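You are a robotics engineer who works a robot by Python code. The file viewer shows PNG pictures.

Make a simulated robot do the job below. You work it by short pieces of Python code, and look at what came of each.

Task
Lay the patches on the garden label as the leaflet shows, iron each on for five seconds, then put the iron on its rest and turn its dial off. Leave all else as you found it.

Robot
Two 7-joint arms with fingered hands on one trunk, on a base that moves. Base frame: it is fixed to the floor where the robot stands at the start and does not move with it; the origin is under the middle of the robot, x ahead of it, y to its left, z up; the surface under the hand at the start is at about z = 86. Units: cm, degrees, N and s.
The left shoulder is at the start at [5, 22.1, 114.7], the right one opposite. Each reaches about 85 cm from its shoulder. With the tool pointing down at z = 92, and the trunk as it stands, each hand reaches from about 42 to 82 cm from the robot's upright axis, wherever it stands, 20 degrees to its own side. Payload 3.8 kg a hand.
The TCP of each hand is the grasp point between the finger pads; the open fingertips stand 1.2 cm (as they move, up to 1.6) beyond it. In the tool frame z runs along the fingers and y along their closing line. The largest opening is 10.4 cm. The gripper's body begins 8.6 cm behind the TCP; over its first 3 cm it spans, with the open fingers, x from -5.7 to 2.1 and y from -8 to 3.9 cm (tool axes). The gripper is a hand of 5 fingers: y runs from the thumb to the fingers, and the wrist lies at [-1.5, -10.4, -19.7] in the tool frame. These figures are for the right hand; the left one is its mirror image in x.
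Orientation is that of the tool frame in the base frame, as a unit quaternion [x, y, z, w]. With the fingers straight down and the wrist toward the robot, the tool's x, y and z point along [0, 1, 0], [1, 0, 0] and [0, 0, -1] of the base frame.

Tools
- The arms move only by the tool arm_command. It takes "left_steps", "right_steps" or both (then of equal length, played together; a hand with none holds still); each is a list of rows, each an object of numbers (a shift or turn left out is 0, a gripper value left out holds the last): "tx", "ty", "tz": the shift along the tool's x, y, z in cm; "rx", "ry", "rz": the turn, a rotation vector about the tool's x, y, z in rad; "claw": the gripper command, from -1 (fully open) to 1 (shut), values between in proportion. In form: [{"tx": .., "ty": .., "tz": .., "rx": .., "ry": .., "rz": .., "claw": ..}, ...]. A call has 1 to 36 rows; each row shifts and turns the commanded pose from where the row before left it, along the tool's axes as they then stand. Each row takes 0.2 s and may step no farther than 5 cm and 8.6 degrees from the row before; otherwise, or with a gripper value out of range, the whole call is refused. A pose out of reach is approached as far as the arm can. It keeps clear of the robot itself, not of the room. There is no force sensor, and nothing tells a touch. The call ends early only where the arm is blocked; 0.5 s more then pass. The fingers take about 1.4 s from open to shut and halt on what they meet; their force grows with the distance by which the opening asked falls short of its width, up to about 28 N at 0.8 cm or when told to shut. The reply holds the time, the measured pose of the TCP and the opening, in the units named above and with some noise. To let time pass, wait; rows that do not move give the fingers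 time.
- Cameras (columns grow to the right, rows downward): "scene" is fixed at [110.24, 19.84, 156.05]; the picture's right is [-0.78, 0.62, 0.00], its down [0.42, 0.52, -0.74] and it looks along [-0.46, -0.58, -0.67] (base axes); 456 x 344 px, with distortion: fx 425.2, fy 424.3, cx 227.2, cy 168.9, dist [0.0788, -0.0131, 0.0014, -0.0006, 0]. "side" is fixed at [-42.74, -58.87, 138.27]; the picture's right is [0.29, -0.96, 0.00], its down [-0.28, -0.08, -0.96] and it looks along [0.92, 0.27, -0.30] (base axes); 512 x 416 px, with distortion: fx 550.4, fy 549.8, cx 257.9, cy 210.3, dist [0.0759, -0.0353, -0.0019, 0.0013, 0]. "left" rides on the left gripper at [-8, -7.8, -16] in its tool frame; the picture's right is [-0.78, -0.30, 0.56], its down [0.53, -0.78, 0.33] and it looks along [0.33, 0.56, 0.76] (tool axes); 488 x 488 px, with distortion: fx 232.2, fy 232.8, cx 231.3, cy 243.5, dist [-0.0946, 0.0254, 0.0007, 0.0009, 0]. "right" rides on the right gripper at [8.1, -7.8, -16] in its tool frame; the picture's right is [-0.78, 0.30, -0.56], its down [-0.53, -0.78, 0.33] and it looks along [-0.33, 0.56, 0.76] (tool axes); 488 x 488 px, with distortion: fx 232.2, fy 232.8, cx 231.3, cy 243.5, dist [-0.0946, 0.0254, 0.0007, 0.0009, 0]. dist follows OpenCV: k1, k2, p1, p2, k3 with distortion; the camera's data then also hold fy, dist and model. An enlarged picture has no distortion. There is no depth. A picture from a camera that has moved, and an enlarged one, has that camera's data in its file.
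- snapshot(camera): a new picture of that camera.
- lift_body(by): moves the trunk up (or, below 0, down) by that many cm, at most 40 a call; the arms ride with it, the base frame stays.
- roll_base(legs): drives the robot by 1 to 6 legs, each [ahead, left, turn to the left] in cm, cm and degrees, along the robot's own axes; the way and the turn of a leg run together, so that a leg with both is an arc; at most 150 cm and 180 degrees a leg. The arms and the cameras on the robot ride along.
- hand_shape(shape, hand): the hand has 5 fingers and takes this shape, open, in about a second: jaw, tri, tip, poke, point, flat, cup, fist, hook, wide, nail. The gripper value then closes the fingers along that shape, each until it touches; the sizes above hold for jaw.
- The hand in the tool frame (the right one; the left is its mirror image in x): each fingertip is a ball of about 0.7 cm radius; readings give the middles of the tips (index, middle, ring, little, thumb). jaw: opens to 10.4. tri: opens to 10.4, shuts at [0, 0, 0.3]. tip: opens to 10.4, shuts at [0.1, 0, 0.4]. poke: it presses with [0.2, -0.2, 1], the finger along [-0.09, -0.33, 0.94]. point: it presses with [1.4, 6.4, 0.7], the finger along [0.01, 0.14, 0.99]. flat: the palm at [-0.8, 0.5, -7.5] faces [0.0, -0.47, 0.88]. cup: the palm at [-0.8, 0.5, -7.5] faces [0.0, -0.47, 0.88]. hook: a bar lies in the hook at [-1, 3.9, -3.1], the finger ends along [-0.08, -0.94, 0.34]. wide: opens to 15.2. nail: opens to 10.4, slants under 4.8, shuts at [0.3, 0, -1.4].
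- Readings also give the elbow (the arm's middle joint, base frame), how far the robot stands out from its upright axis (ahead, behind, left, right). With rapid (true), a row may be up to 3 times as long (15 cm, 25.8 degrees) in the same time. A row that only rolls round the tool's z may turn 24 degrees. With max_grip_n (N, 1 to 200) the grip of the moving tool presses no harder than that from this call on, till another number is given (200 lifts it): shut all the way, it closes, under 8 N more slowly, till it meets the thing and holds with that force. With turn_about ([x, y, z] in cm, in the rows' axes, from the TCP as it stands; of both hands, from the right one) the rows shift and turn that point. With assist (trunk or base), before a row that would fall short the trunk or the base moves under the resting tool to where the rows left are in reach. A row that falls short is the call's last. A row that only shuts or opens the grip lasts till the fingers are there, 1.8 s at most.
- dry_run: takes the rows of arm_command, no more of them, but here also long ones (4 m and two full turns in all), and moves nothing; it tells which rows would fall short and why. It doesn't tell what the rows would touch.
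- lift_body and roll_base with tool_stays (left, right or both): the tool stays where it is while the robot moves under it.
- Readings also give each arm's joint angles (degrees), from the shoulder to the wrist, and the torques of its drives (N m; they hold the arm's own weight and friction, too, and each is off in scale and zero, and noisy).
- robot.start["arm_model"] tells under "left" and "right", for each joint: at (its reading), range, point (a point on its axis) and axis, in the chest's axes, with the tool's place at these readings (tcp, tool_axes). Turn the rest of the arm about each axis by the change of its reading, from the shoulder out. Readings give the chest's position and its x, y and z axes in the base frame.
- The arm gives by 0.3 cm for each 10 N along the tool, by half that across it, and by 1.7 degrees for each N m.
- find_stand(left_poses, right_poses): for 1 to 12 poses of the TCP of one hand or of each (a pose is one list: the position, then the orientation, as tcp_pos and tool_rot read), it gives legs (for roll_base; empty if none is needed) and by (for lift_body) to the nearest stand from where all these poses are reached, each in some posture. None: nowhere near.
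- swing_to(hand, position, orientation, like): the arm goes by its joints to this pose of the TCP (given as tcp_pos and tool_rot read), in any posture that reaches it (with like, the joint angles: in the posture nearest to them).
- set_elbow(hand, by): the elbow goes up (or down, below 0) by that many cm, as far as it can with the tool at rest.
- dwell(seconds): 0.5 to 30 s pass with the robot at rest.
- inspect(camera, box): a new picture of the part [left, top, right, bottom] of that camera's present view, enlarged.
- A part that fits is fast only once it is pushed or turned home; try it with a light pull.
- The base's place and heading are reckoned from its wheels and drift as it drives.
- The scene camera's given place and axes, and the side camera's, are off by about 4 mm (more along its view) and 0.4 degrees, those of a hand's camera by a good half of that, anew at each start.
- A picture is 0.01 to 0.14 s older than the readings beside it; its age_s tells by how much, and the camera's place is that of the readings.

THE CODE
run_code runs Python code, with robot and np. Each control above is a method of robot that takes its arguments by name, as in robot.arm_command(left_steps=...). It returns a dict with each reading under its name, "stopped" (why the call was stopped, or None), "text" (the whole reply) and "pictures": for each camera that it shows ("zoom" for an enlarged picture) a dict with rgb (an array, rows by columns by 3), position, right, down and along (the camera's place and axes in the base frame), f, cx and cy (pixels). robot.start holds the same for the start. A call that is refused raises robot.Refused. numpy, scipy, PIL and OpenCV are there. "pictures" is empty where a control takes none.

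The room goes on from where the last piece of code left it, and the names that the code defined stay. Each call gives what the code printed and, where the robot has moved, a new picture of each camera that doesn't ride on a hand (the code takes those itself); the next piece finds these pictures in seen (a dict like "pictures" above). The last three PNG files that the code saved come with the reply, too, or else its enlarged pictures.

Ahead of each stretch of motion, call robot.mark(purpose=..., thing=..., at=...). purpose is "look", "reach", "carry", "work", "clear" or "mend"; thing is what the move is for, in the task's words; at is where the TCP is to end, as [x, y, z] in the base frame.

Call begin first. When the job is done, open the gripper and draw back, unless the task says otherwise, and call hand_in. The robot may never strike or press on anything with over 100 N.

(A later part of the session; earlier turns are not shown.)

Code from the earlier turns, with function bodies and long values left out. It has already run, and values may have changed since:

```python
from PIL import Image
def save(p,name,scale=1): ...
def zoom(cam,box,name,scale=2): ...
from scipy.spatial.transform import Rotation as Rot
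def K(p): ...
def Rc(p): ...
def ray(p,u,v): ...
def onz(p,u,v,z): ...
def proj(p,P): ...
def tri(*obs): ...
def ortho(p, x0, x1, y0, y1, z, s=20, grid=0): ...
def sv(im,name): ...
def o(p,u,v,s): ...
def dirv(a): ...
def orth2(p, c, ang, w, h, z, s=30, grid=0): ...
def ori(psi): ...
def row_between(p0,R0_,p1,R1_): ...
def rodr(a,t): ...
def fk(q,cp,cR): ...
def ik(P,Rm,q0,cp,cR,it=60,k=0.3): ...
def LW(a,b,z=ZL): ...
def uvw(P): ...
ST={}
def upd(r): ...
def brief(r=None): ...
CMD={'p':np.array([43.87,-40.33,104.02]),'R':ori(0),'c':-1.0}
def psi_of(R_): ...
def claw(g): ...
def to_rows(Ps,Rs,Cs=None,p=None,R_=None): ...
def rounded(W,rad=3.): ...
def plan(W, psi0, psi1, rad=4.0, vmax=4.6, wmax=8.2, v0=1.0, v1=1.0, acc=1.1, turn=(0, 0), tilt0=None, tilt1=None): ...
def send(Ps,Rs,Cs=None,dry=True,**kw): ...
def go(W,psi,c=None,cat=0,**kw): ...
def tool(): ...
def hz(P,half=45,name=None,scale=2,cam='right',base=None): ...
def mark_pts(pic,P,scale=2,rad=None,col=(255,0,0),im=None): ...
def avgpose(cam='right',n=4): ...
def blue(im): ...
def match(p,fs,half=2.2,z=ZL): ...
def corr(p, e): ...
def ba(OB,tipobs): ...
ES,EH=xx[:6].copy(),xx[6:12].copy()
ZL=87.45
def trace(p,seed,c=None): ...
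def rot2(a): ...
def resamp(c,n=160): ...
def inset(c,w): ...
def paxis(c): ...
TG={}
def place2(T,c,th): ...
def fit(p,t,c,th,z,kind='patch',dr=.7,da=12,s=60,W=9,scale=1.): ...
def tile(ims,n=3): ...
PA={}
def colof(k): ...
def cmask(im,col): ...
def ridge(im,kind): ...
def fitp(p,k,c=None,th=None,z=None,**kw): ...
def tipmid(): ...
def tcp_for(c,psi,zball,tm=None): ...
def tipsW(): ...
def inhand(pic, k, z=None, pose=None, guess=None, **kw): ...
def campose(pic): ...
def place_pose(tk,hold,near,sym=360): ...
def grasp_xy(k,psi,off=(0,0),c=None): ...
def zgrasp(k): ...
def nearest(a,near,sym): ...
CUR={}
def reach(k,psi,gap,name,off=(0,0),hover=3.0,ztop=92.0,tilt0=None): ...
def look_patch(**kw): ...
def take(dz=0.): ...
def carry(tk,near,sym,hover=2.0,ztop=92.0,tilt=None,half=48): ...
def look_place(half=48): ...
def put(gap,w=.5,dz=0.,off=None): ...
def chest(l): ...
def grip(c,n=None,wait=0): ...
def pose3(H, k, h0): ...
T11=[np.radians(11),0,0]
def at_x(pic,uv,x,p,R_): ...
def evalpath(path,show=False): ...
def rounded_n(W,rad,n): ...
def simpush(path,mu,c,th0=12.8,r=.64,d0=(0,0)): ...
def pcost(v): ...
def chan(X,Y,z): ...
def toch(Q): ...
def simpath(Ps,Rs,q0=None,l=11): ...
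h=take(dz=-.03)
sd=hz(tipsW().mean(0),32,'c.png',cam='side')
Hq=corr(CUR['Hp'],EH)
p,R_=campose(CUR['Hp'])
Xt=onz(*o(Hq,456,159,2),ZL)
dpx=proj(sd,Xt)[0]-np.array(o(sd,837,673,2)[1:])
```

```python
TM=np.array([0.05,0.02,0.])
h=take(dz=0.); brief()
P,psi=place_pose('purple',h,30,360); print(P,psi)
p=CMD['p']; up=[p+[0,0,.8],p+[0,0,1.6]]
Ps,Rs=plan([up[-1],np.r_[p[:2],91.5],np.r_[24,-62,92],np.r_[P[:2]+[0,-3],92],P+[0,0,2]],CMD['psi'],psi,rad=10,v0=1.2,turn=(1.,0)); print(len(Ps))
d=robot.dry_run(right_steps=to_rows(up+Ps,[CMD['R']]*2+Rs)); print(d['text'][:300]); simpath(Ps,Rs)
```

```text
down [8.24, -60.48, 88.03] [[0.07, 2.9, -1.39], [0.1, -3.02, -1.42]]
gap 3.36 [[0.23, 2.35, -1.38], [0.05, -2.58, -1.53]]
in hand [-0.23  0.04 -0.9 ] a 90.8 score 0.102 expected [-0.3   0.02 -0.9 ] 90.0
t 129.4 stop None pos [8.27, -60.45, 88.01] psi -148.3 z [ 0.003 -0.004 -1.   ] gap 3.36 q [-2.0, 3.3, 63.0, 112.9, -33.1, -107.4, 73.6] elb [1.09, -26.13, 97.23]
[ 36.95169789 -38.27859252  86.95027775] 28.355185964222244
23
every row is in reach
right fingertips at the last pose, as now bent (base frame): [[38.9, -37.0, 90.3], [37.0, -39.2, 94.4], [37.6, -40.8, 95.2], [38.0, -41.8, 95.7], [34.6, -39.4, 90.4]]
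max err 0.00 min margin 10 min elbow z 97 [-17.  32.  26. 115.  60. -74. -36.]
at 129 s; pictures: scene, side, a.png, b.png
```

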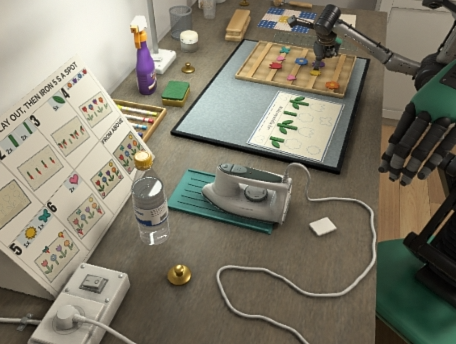

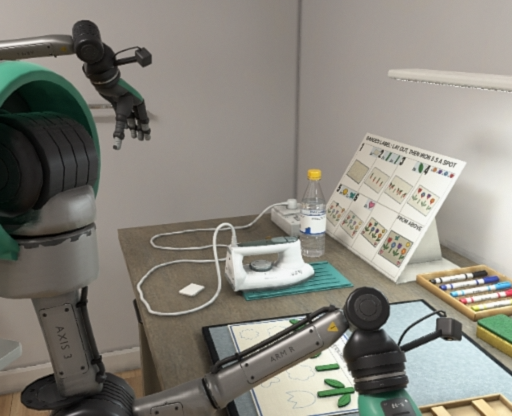

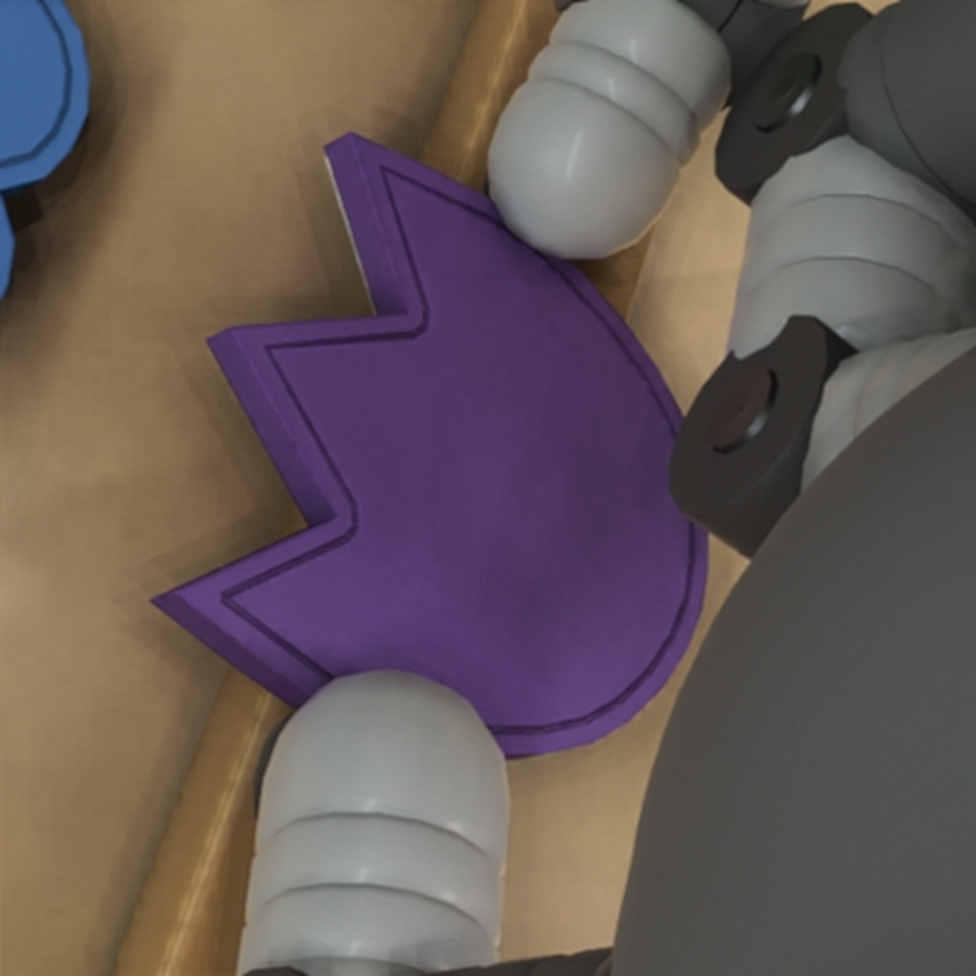

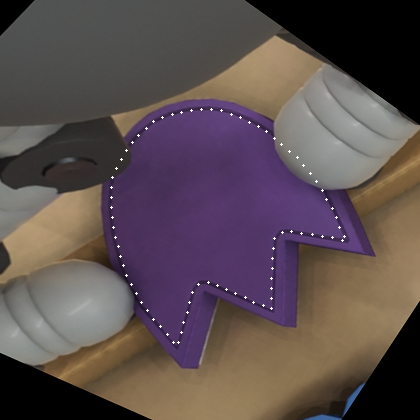

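```python
def elbows(Ps,Rs,k=0.,l=11,q0=None):
    q=np.array(ST['right_joint angles']) if q0 is None else q0; out=[]
    for P_,R_ in zip(Ps,Rs):
        q,e,pp=ik(np.array(P_),R_.as_matrix(),q,*chest(l),it=14,k=k); out.append(np.r_[uvw(pp[3]),q[5].round()])
    return np.array(out)
E=elbows(Ps,Rs); print(E[::2].tolist())
low=E[E[:,1]>25][:,2].min(); print(low)
assert low>96.5
CUR.update(tk='purple',tilt=None)
robot.mark(purpose='carry',thing=CUR['name'],at=[float(x) for x in P])
send(up+Ps,[CMD['R']]*2+Rs); CMD['psi']=psi; brief(); print(np.array(ST['right_fingertips'])[[0,4]].tolist())
look_place(55)
```

```text
[[-12.1, 24.7, 97.3, -111.0], [-13.0, 24.6, 97.4, -106.0], [-14.0, 24.8, 97.6, -101.0], [-14.9, 25.0, 97.9, -95.0], [-16.0, 24.9, 98.1, -90.0], [-17.2, 24.6, 98.4, -86.0], [-18.6, 24.4, 98.8, -82.0], [-19.9, 24.8, 99.4, -80.0], [-20.8, 26.1, 100.0, -78.0], [-21.2, 27.9, 100.7, -78.0], [-21.0, 29.9, 101.3, -77.0], [-20.8, 31.2, 101.7, -77.0]]
99.7
t 134.9 stop None pos [36.97, -38.29, 88.91] psi 28.0 z [ 0.007  0.    -1.   ] gap 3.34 q [-18.0, 32.7, 25.8, 114.4, 59.7, -72.9, -35.4] elb [-3.72, -38.78, 102.7]
[[0.23, 2.35, -1.38], [0.07, -2.46, -1.46]]
in hand [-0.14  0.02 -0.9 ] a 91.5 score 0.118 | at grasp [-0.23  0.04 -0.9 ] 90.8
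outline [-0.26  0.05] dth -0.1 score 0.091 cam-cmd [-0.12  0.07 -0.12] -> off [-0.14 -0.02]
at 135 s; pictures: scene, side, a.png, b.png
```

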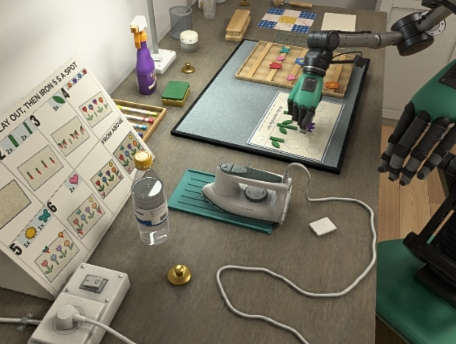

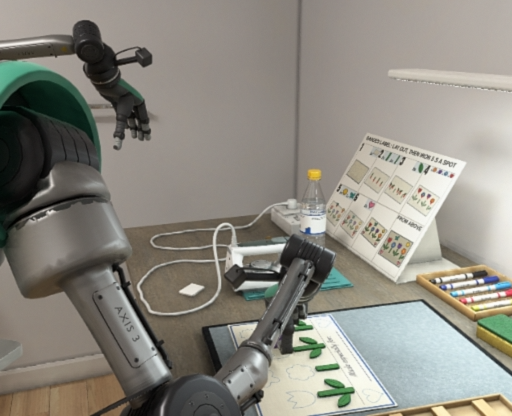

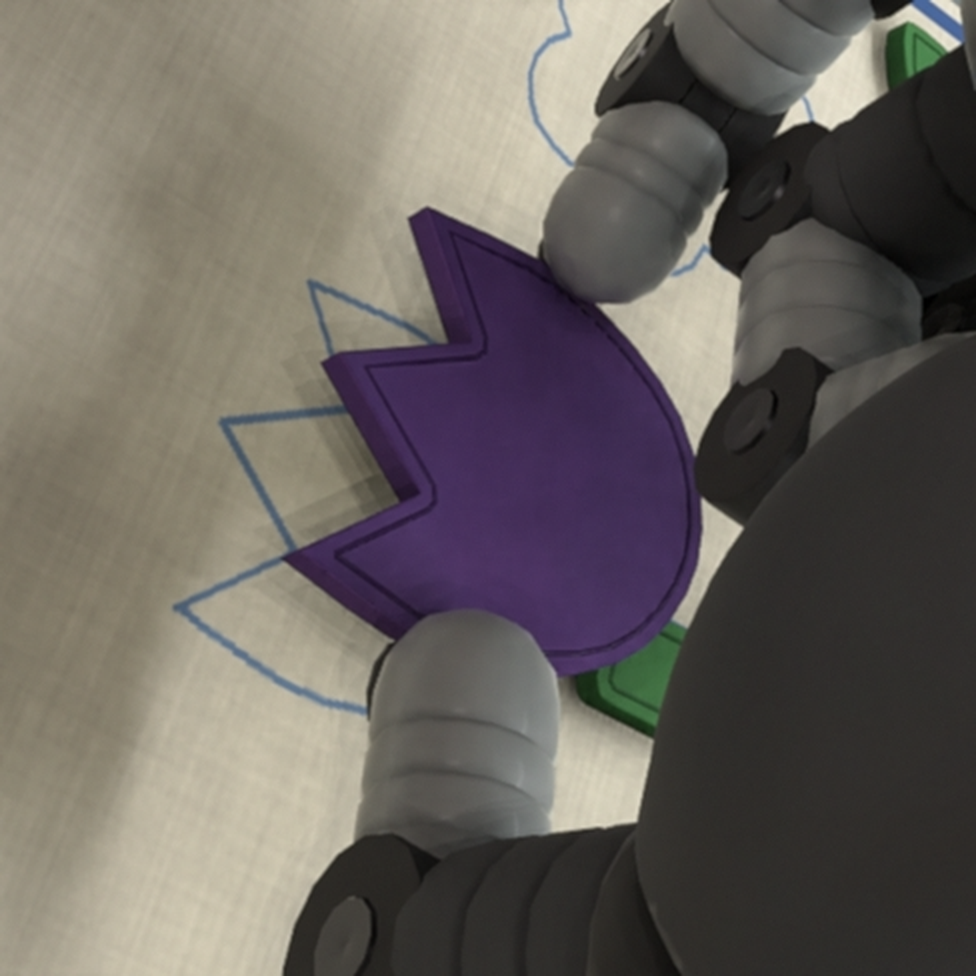

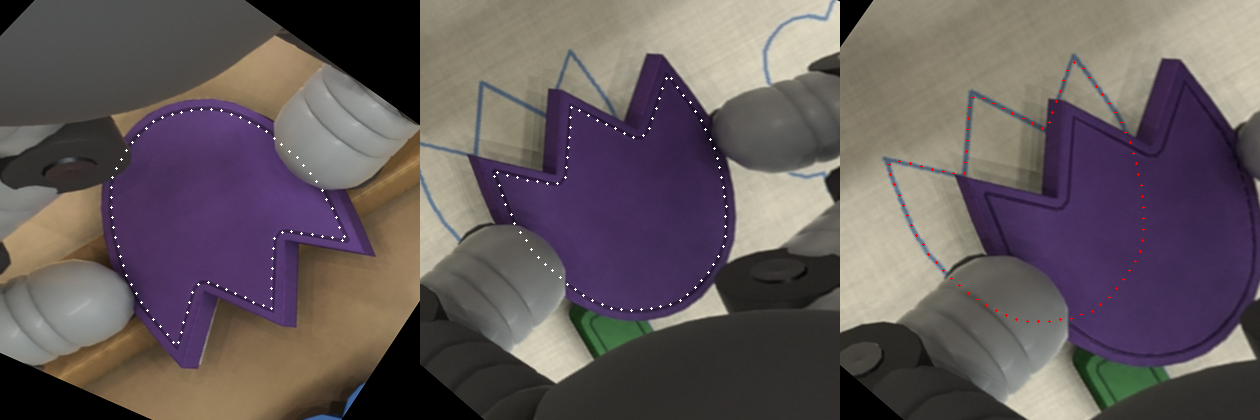

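```python
def reach(k,psi,gap,name,off=(0,0),hover=3.0,ztop=92.0,tilt0=None,gt=None,via=None):
    xy=grasp_xy(k,psi,off); zg=zgrasp(k)
    CUR.clear(); CUR.update(k=k,rel=psi-PA[k]['th'],off=off,gap=gap,name=name,gt=gt)
    robot.mark(purpose='reach',thing=name,at=[float(xy[0]),float(xy[1]),float(zg)])
    p=CMD['p']; d=np.r_[xy-p[:2],0]; d/=np.linalg.norm(d)
    W=[np.r_[p[:2],p[2]+3.2],np.r_[p[:2],ztop+.5]+d*4]+([np.r_[via,ztop+1]] if via is not None else [])+[np.r_[xy,ztop+1]-d*2,np.r_[xy,zg+hover]]
    go(W,psi,c=claw(gap),cat=4,rad=4 if via is None else 8,turn=(2.0,0),v0=.7,tilt0=tilt0,tilt1=gt); brief()
    return look_patch()
def take(dz=0.):
    k=CUR['k']; P=PA[k]; P['c']=CUR['c']; P['th']=CUR['th']; psi=P['th']+CUR['rel']; gt=CUR.get('gt')
    xy=grasp_xy(k,psi,CUR['off']); G=np.r_[xy,zgrasp(k)+dz]
    if gt is not None: G[:2]+=(ori(psi).apply([0,0,-.7])-(ori(psi)*Rot.from_rotvec(gt)).apply([0,0,-.7]))[:2]
    go([G+[0,0,1.5],G],psi,v0=.8,v1=.4,acc=.5,tilt0=gt,tilt1=gt); print('down',ST['right_tcp_pos'],np.array(ST['right_fingertips'])[[0,4]].tolist())
    grip(1,5); print('gap',ST['right_finger_gap'],np.array(ST['right_fingertips'])[[0,4]].tolist())
    H=hz(np.r_[P['c'],P['z']],46,'a.png'); p,R_=campose(H)
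    ct=CMD['R'].inv().apply(np.r_[P['c'],P['z']]-CMD['p']); ct[2]=-.9+dz
    h,im=inhand(H,k,guess=dict(c=ct,a=-CUR['rel']),W=7); CUR.update(hold=h,Hg=H,img=im); sv(im,'b.png')
    print('in hand',h['c'].round(2),'a %.1f'%h['a'],'score %.3f'%h['sc'],'expected',ct.round(2),round(-CUR['rel'],1))
    return h
def carry(tk,near,sym,hover=2.0,ztop=92.0,tilt=None,half=48,via=None):
    k=CUR['k']; h=CUR['hold']; P,psi=place_pose(tk,h,near,sym); CUR.update(tk=tk,tilt=tilt)
    if tilt is not None: P=np.r_[TG[tk]['c'],ZL+.4]-(ori(psi)*Rot.from_rotvec(tilt)).apply(h['c'])
    robot.mark(purpose='carry',thing=CUR['name'],at=[float(x) for x in P])
    p=CMD['p']; d=np.r_[P[:2]-(p[:2] if via is None else np.array(via)),0]; d/=np.linalg.norm(d)
    up=[p+[0,0,.8],p+[0,0,1.6]]
    Ps,Rs=plan([up[-1],np.r_[p[:2],ztop]]+([np.r_[via,ztop]] if via is not None else [])+[np.r_[P[:2],ztop]-d*1.5,P+[0,0,hover]],CMD['psi'],psi,rad=5 if via is None else 9,v0=1.2,turn=(1.,0),tilt0=CUR.get('gt'),tilt1=tilt)
    send(up+Ps,[CMD['R']]*2+Rs); CMD['psi']=psi; brief(); print(np.array(ST['right_fingertips'])[[0,4]].tolist())
    return look_place(half)
put(4.3,w=.6,dz=.03)
TG25=[-np.radians(2.5),0,0]
PA['red']['th']=-58.7; PA['red']['c']=PA['red']['c']+[-.3,0]
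reach('red',-148.7,4.45,'red tulip patch',off=(0,.35),gt=TG25,via=(31,-58))
```

```text
down [ 36.84 -38.34  87.01] [36.98, -38.36, 87.12] [[0.23, 2.35, -1.38], [0.17, -2.51, -1.5]]
gap 4.37 [[0.07, 2.78, -1.4], [-0.02, -3.12, -1.53]]
LAID purple purple [-0.02  0.14] dth -0.6 score 0.130 cam-cmd [ 0.07  0.2  -0.09]
t 142.2 stop None pos [20.11, -68.58, 90.78] psi -148.6 z [-0.037 -0.021 -0.999] gap 4.49 q [15.4, 23.9, 50.5, 83.6, -37.1, -109.3, 81.1] elb [9.77, -35.89, 101.61]
red seen [ 19.81 -68.02] cmd frame [ 19.8  -68.13  88.89] was [ 19.89 -68.41] th -58.6 score 0.107 cam-cmd [ 0.    0.1  -0.02]
at 142 s; pictures: scene, side, c.png, a.png, b.png
```

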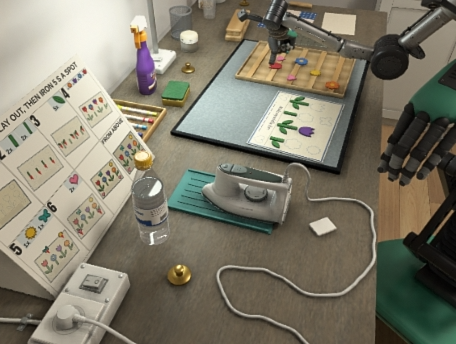

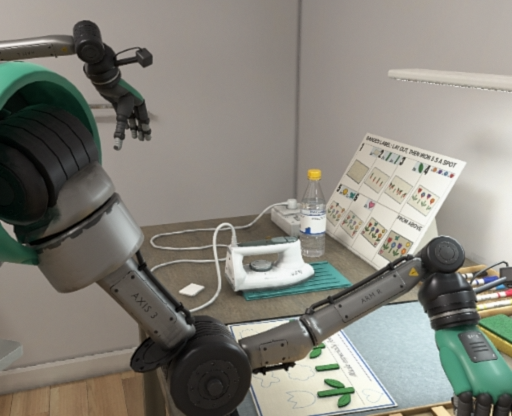

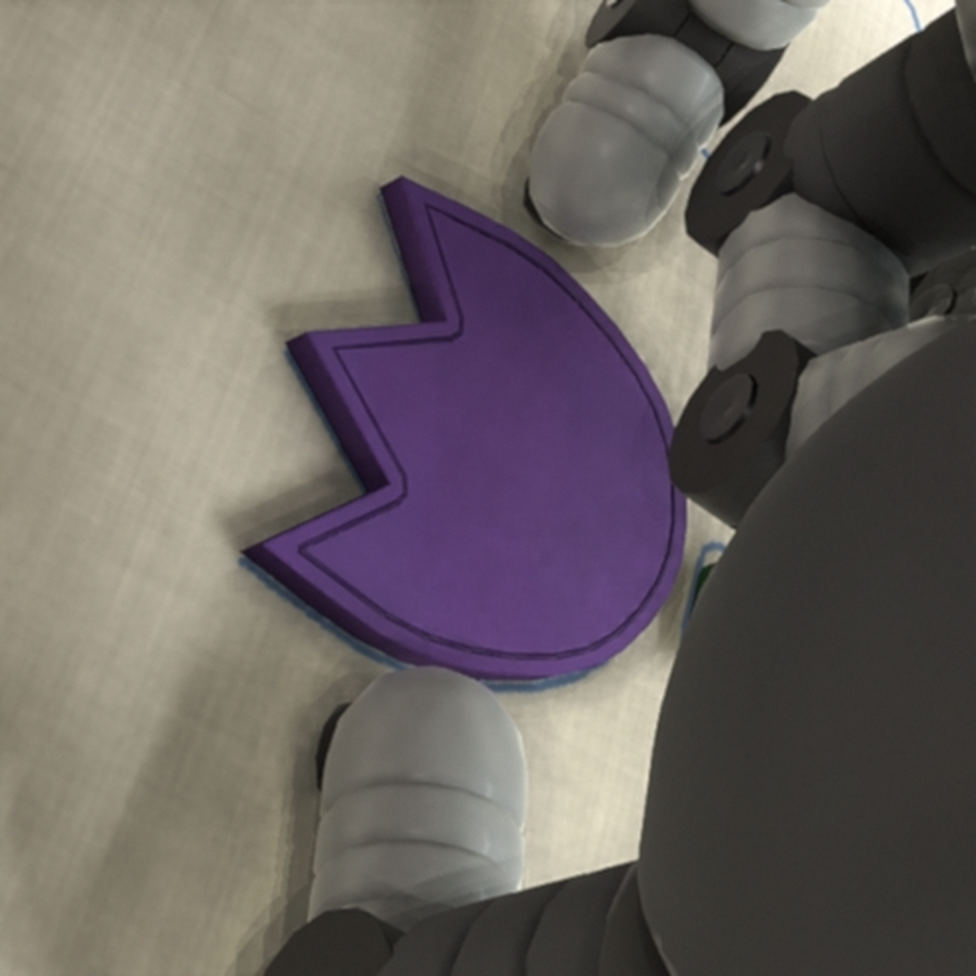

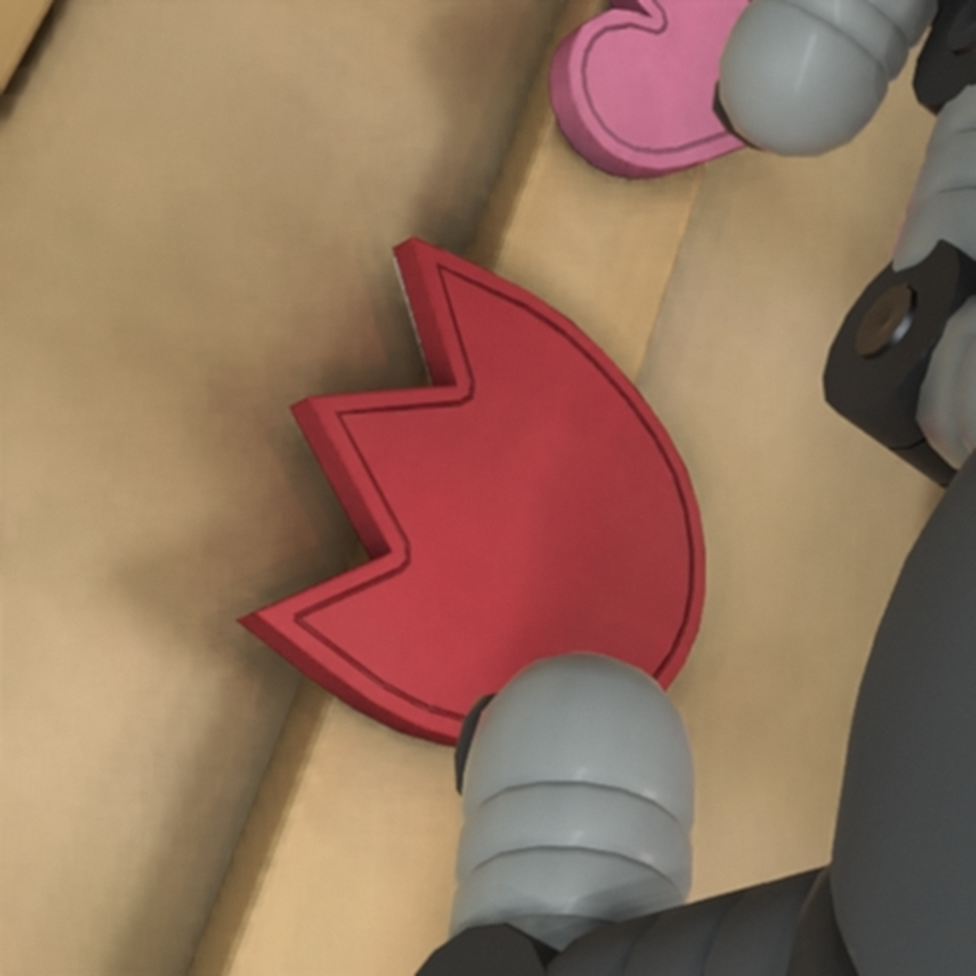

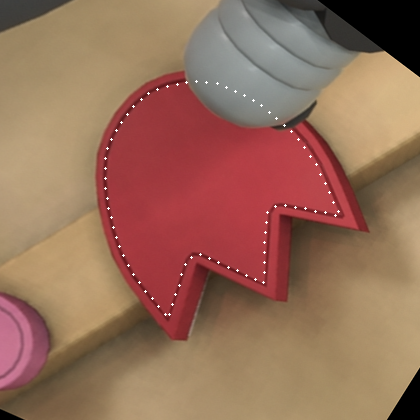

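```python
h=take(dz=.08)
assert 3.0<ST['right_finger_gap']<3.8 and abs(h['a']-90)<10
Image.open('a.png').save('c.png')
carry('red',30,360,half=55,via=(30,-57))
```

```text
down [19.92, -68.45, 88.18] [[0.09, 2.92, -1.48], [0.16, -3.04, -1.45]]
gap 3.29 [[0.27, 2.25, -1.38], [0.11, -2.52, -1.47]]
in hand [-0.11  0.05 -0.82] a 89.2 score 0.107 expected [-0.3   0.03 -0.82] 90.0
t 150.2 stop None pos [25.9, -44.67, 88.87] psi 30.0 z [ 0.001 -0.005 -1.   ] gap 3.17 q [-32.9, 23.3, 47.1, 117.8, 70.8, -80.1, -54.4] elb [-11.15, -35.46, 103.69]
[[0.3, 2.28, -1.31], [0.11, -2.52, -1.47]]
in hand [-0.03 -0.01 -0.82] a 89.2 score 0.109 | at grasp [-0.11  0.05 -0.82] 89.2
outline [-0.14  0.06] dth 0.6 score 0.067 cam-cmd [-0.04  0.04 -0.21] -> off [-0.09  0.03]
at 150 s; pictures: scene, side, c.png, a.png, b.png
```

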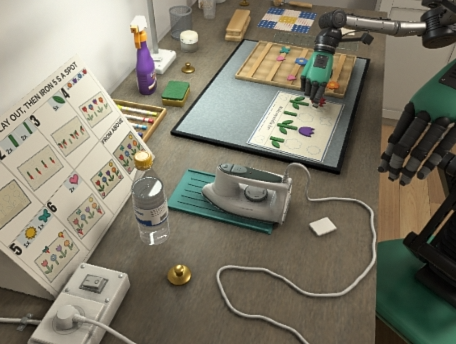

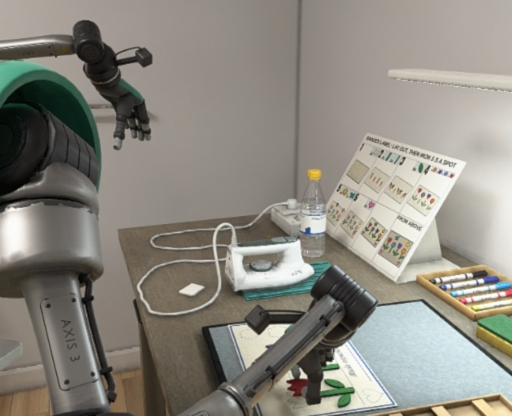

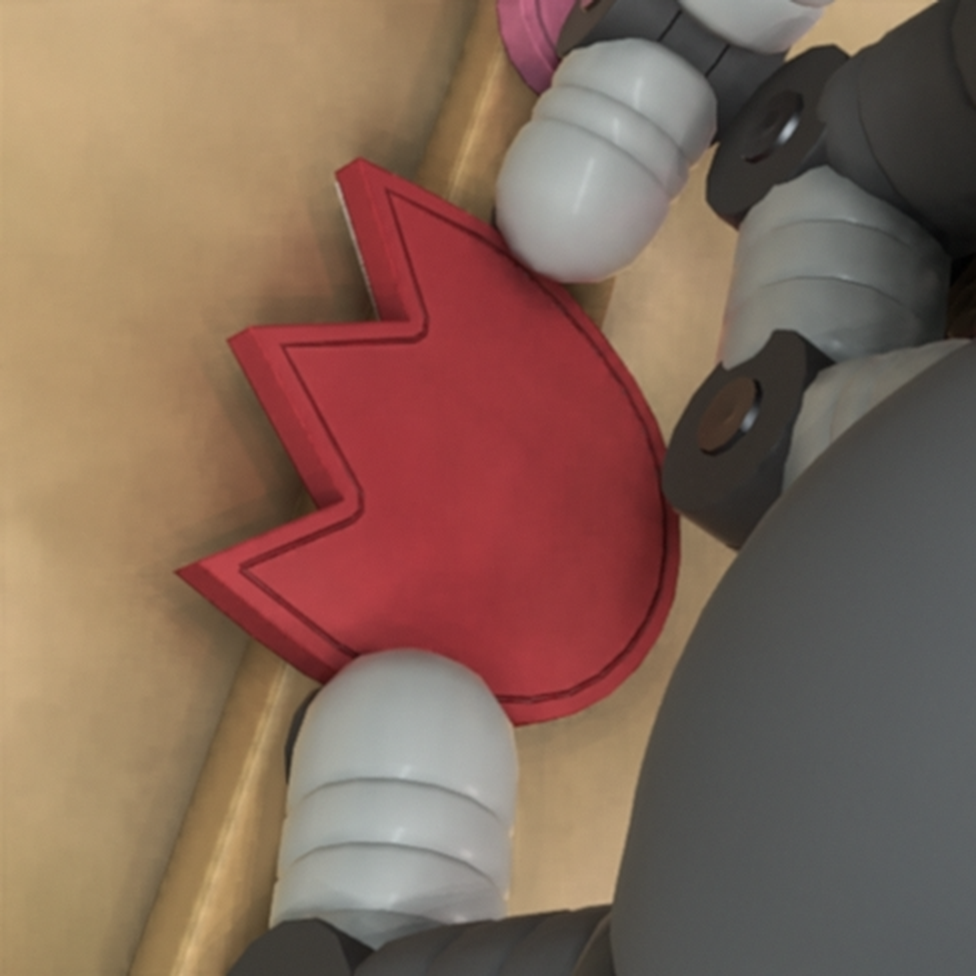

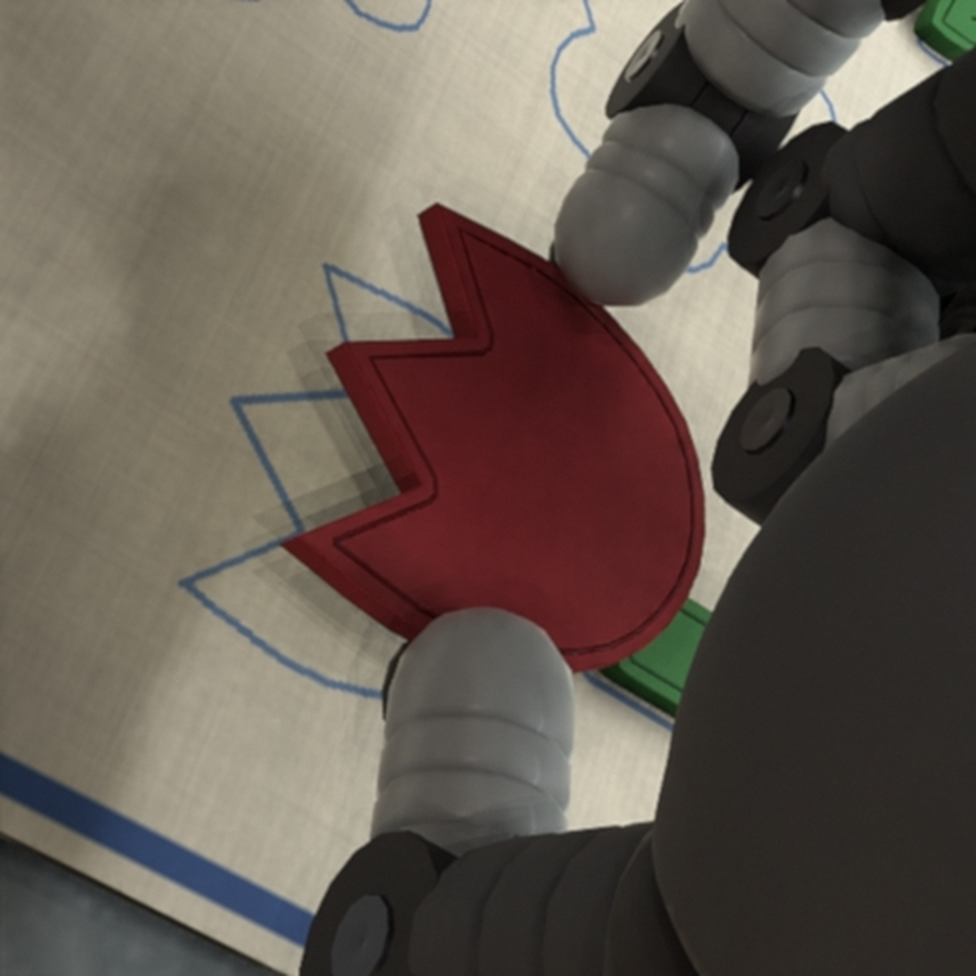

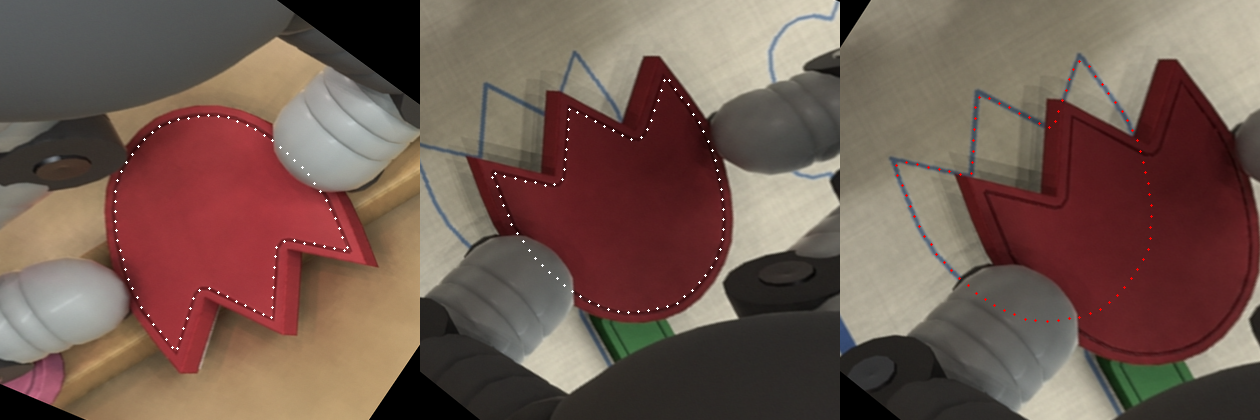

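```python
put(4.3,w=.6,dz=.04)
reach('orange',61.2,4.5,'orange flower patch',gt=TG25)
```

```text
down [ 25.83 -44.64  87.1 ] [25.73, -44.73, 87.17] [[0.2, 2.37, -1.4], [0.11, -2.52, -1.47]]
gap 4.3 [[0.13, 2.89, -1.39], [0.15, -2.97, -1.36]]
LAID red red [ 0.08 -0.08] dth -0.9 score 0.127 cam-cmd [ 0.09 -0.07 -0.05]
t 154.1 stop None pos [15.25, -48.87, 90.83] psi 61.0 z [ 0.024  0.035 -0.999] gap 4.4 q [-41.7, 27.8, 60.0, 107.3, 90.7, -100.7, -91.3] elb [-14.06, -38.13, 107.6]
orange seen [ 15.23 -48.7 ] cmd frame [ 15.2  -48.73  88.97] was [ 15.17 -48.85] th -59.0 score 0.125 cam-cmd [ 0.02  0.04 -0.1 ]
at 154 s; pictures: scene, side, c.png, a.png, b.png
```

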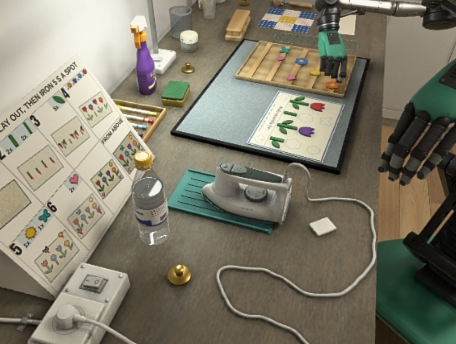

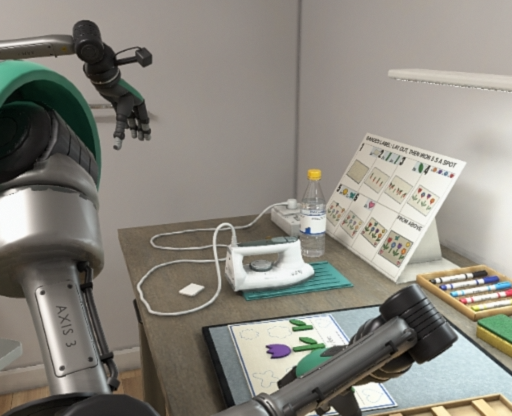

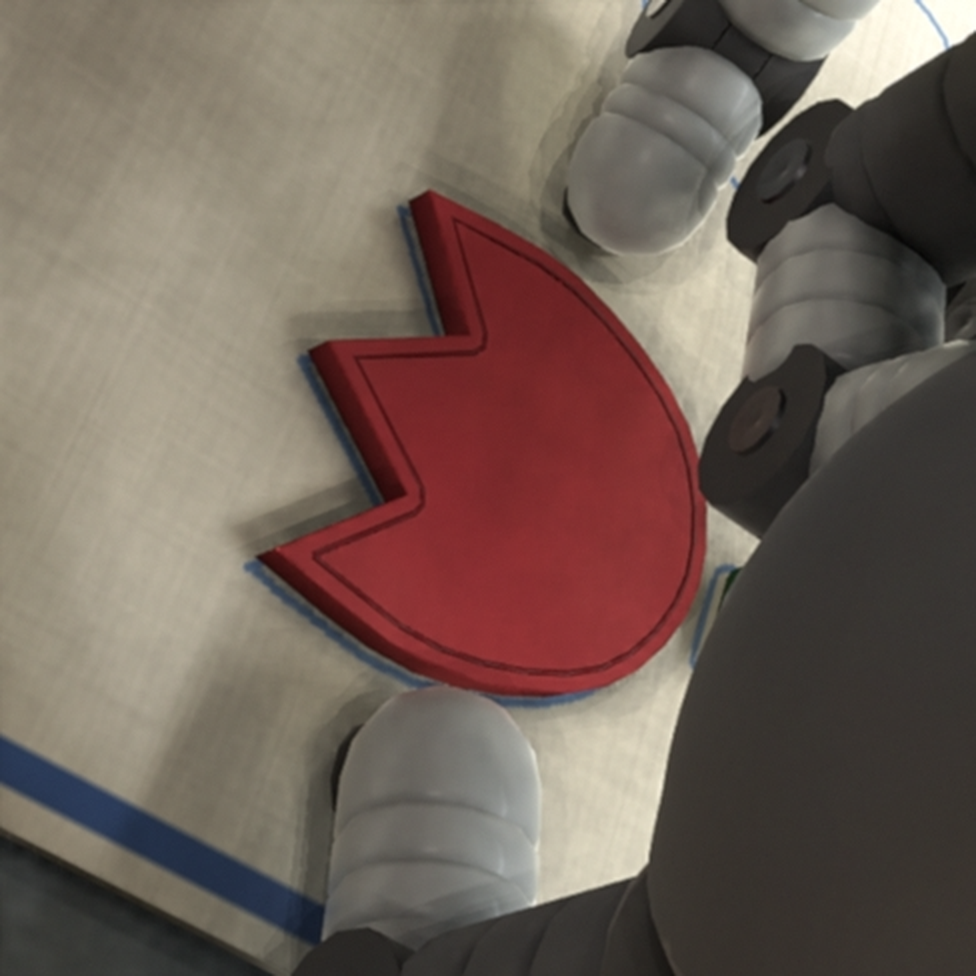

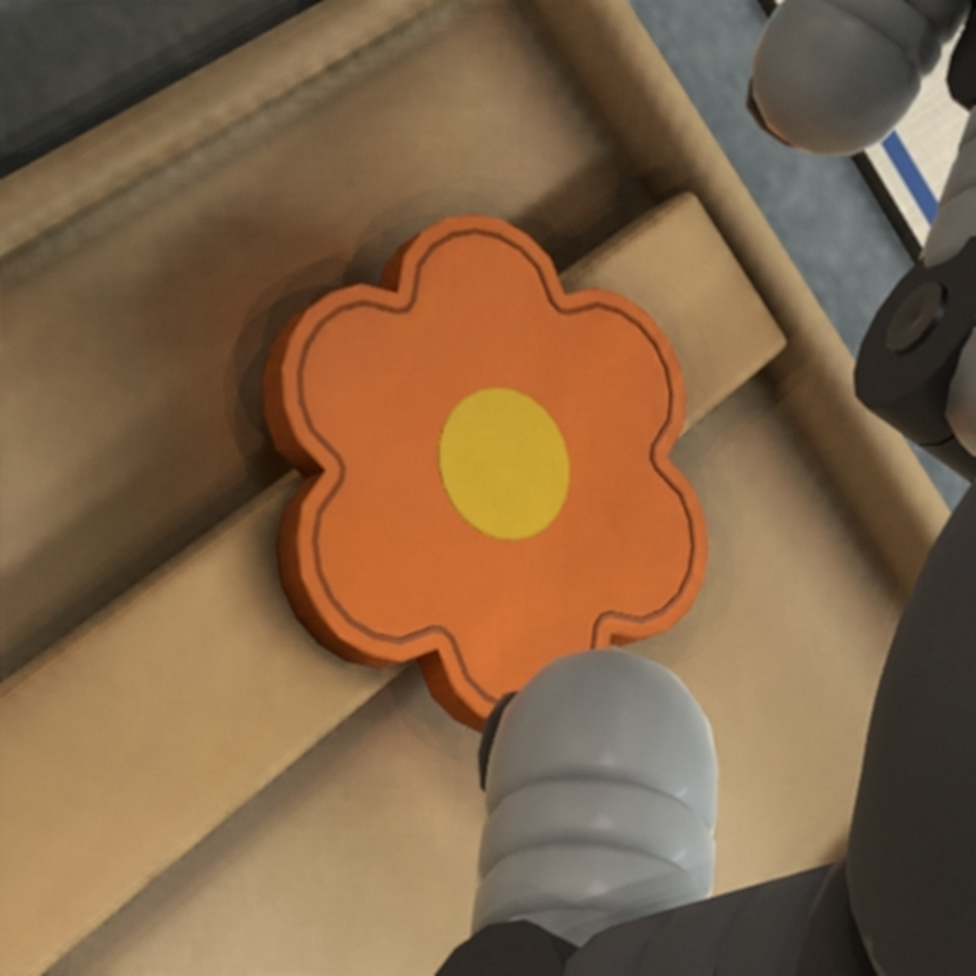

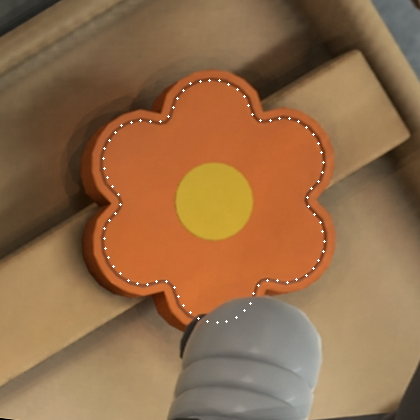

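```python
CUR['gt']=[-np.radians(1.5),0,0]; TM=np.array([0.08,0.0,0.])
h=take(dz=.18)
assert 2.8<ST['right_finger_gap']<3.9 and h['sc']>.06
Image.open('a.png').save('c.png')
carry('orange',59,60,half=55)
```

```text
down [15.38, -48.66, 88.06] [[0.11, 3.01, -1.35], [0.15, -3.0, -1.44]]
gap 3.52 [[0.19, 2.45, -1.39], [0.06, -2.56, -1.55]]
in hand [ 0.05  0.17 -0.72] a -118.6 score 0.105 expected [ 0.08  0.   -0.72] -120.0
t 159.7 stop None pos [43.51, -37.0, 88.94] psi 57.8 z [-0.002 -0.001 -1.   ] gap 3.49 q [6.6, 44.2, 5.5, 90.9, 76.1, -80.6, -61.2] elb [6.78, -42.56, 105.89]
[[0.19, 2.45, -1.39], [0.14, -2.59, -1.47]]
in hand [ 0.27  0.   -0.72] a -119.1 score 0.065 | at grasp [ 0.05  0.17 -0.72] -118.6
outline [0.05 0.01] dth -0.2 score 0.081 cam-cmd [ 0.08 -0.03 -0.15] -> off [-0.04  0.05]
at 160 s; pictures: scene, side, c.png, a.png, b.png
```

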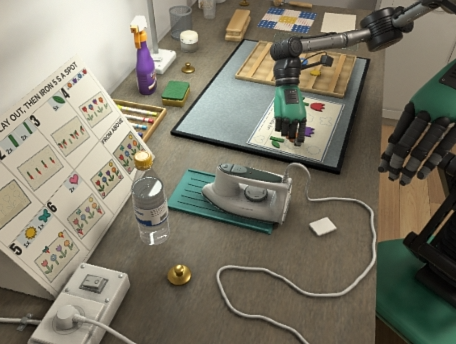

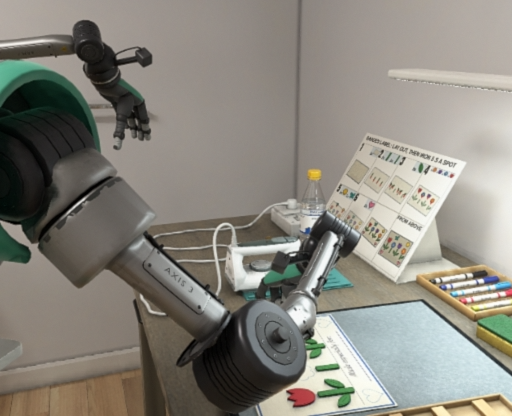

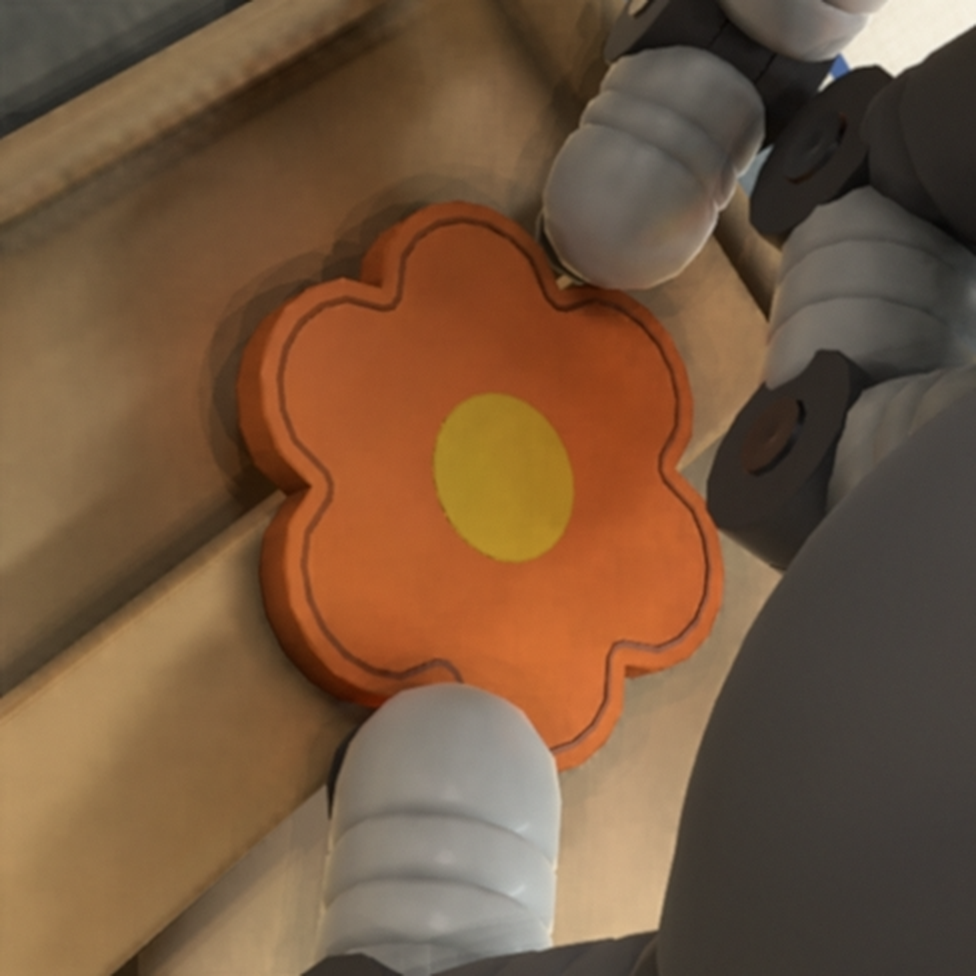

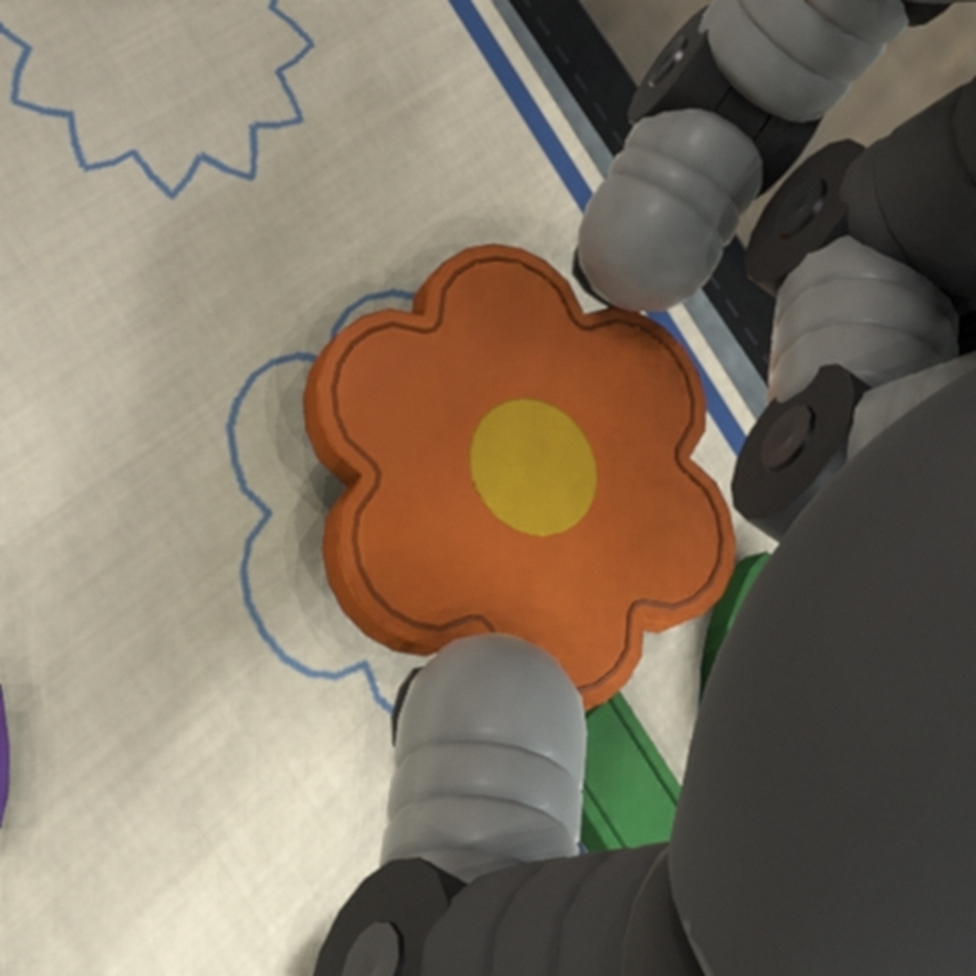

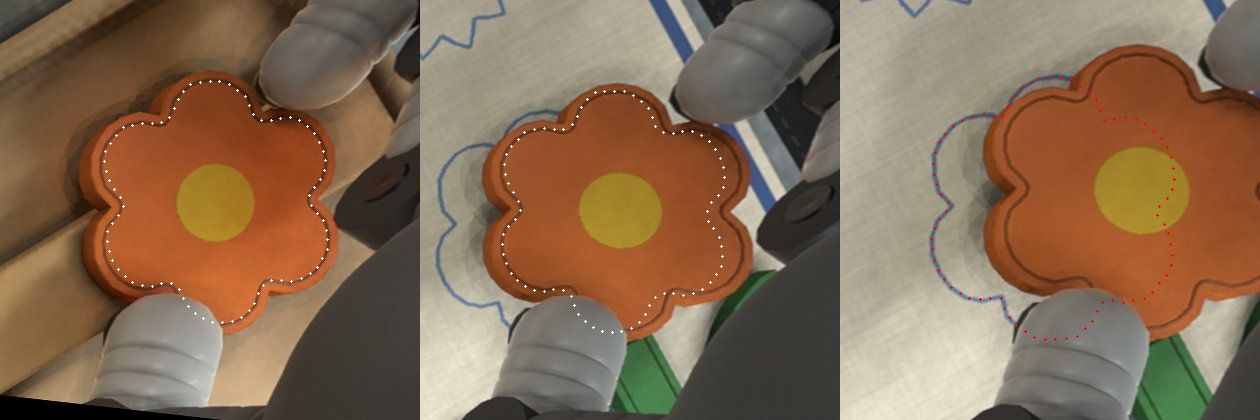

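```python
CUR['hold']=CUR['hold2']=dict(c=np.array([.12,.1,-.72]),a=-118.8)
put(4.4,w=0,dz=.08)
reach('blue',61.2,4.5,'blue flower patch',gt=[-np.radians(1.),0,0])
```

```text
down [ 43.49 -36.9   87.24] [43.57, -36.95, 87.24] [[0.19, 2.45, -1.39], [0.14, -2.59, -1.47]]
gap 4.33 [[0.06, 2.88, -1.42], [0.13, -2.95, -1.47]]
LAID orange orange [-0.08  0.11] dth -1.5 score 0.132 cam-cmd [ 0.04  0.07 -0.15]
t 165.0 stop None pos [11.76, -65.24, 90.99] psi 61.0 z [ 0.011  0.02  -1.   ] gap 4.33 q [-39.6, 51.4, 61.1, 62.9, 94.3, -105.1, -114.7] elb [-7.67, -46.33, 113.52]
blue seen [ 11.6  -65.29] cmd frame [ 11.48 -65.22  88.92] was [ 11.61 -65.21] th -58.7 score 0.127 cam-cmd [ 0.11 -0.07 -0.05]
at 165 s; pictures: scene, side, c.png, a.png, b.png
```

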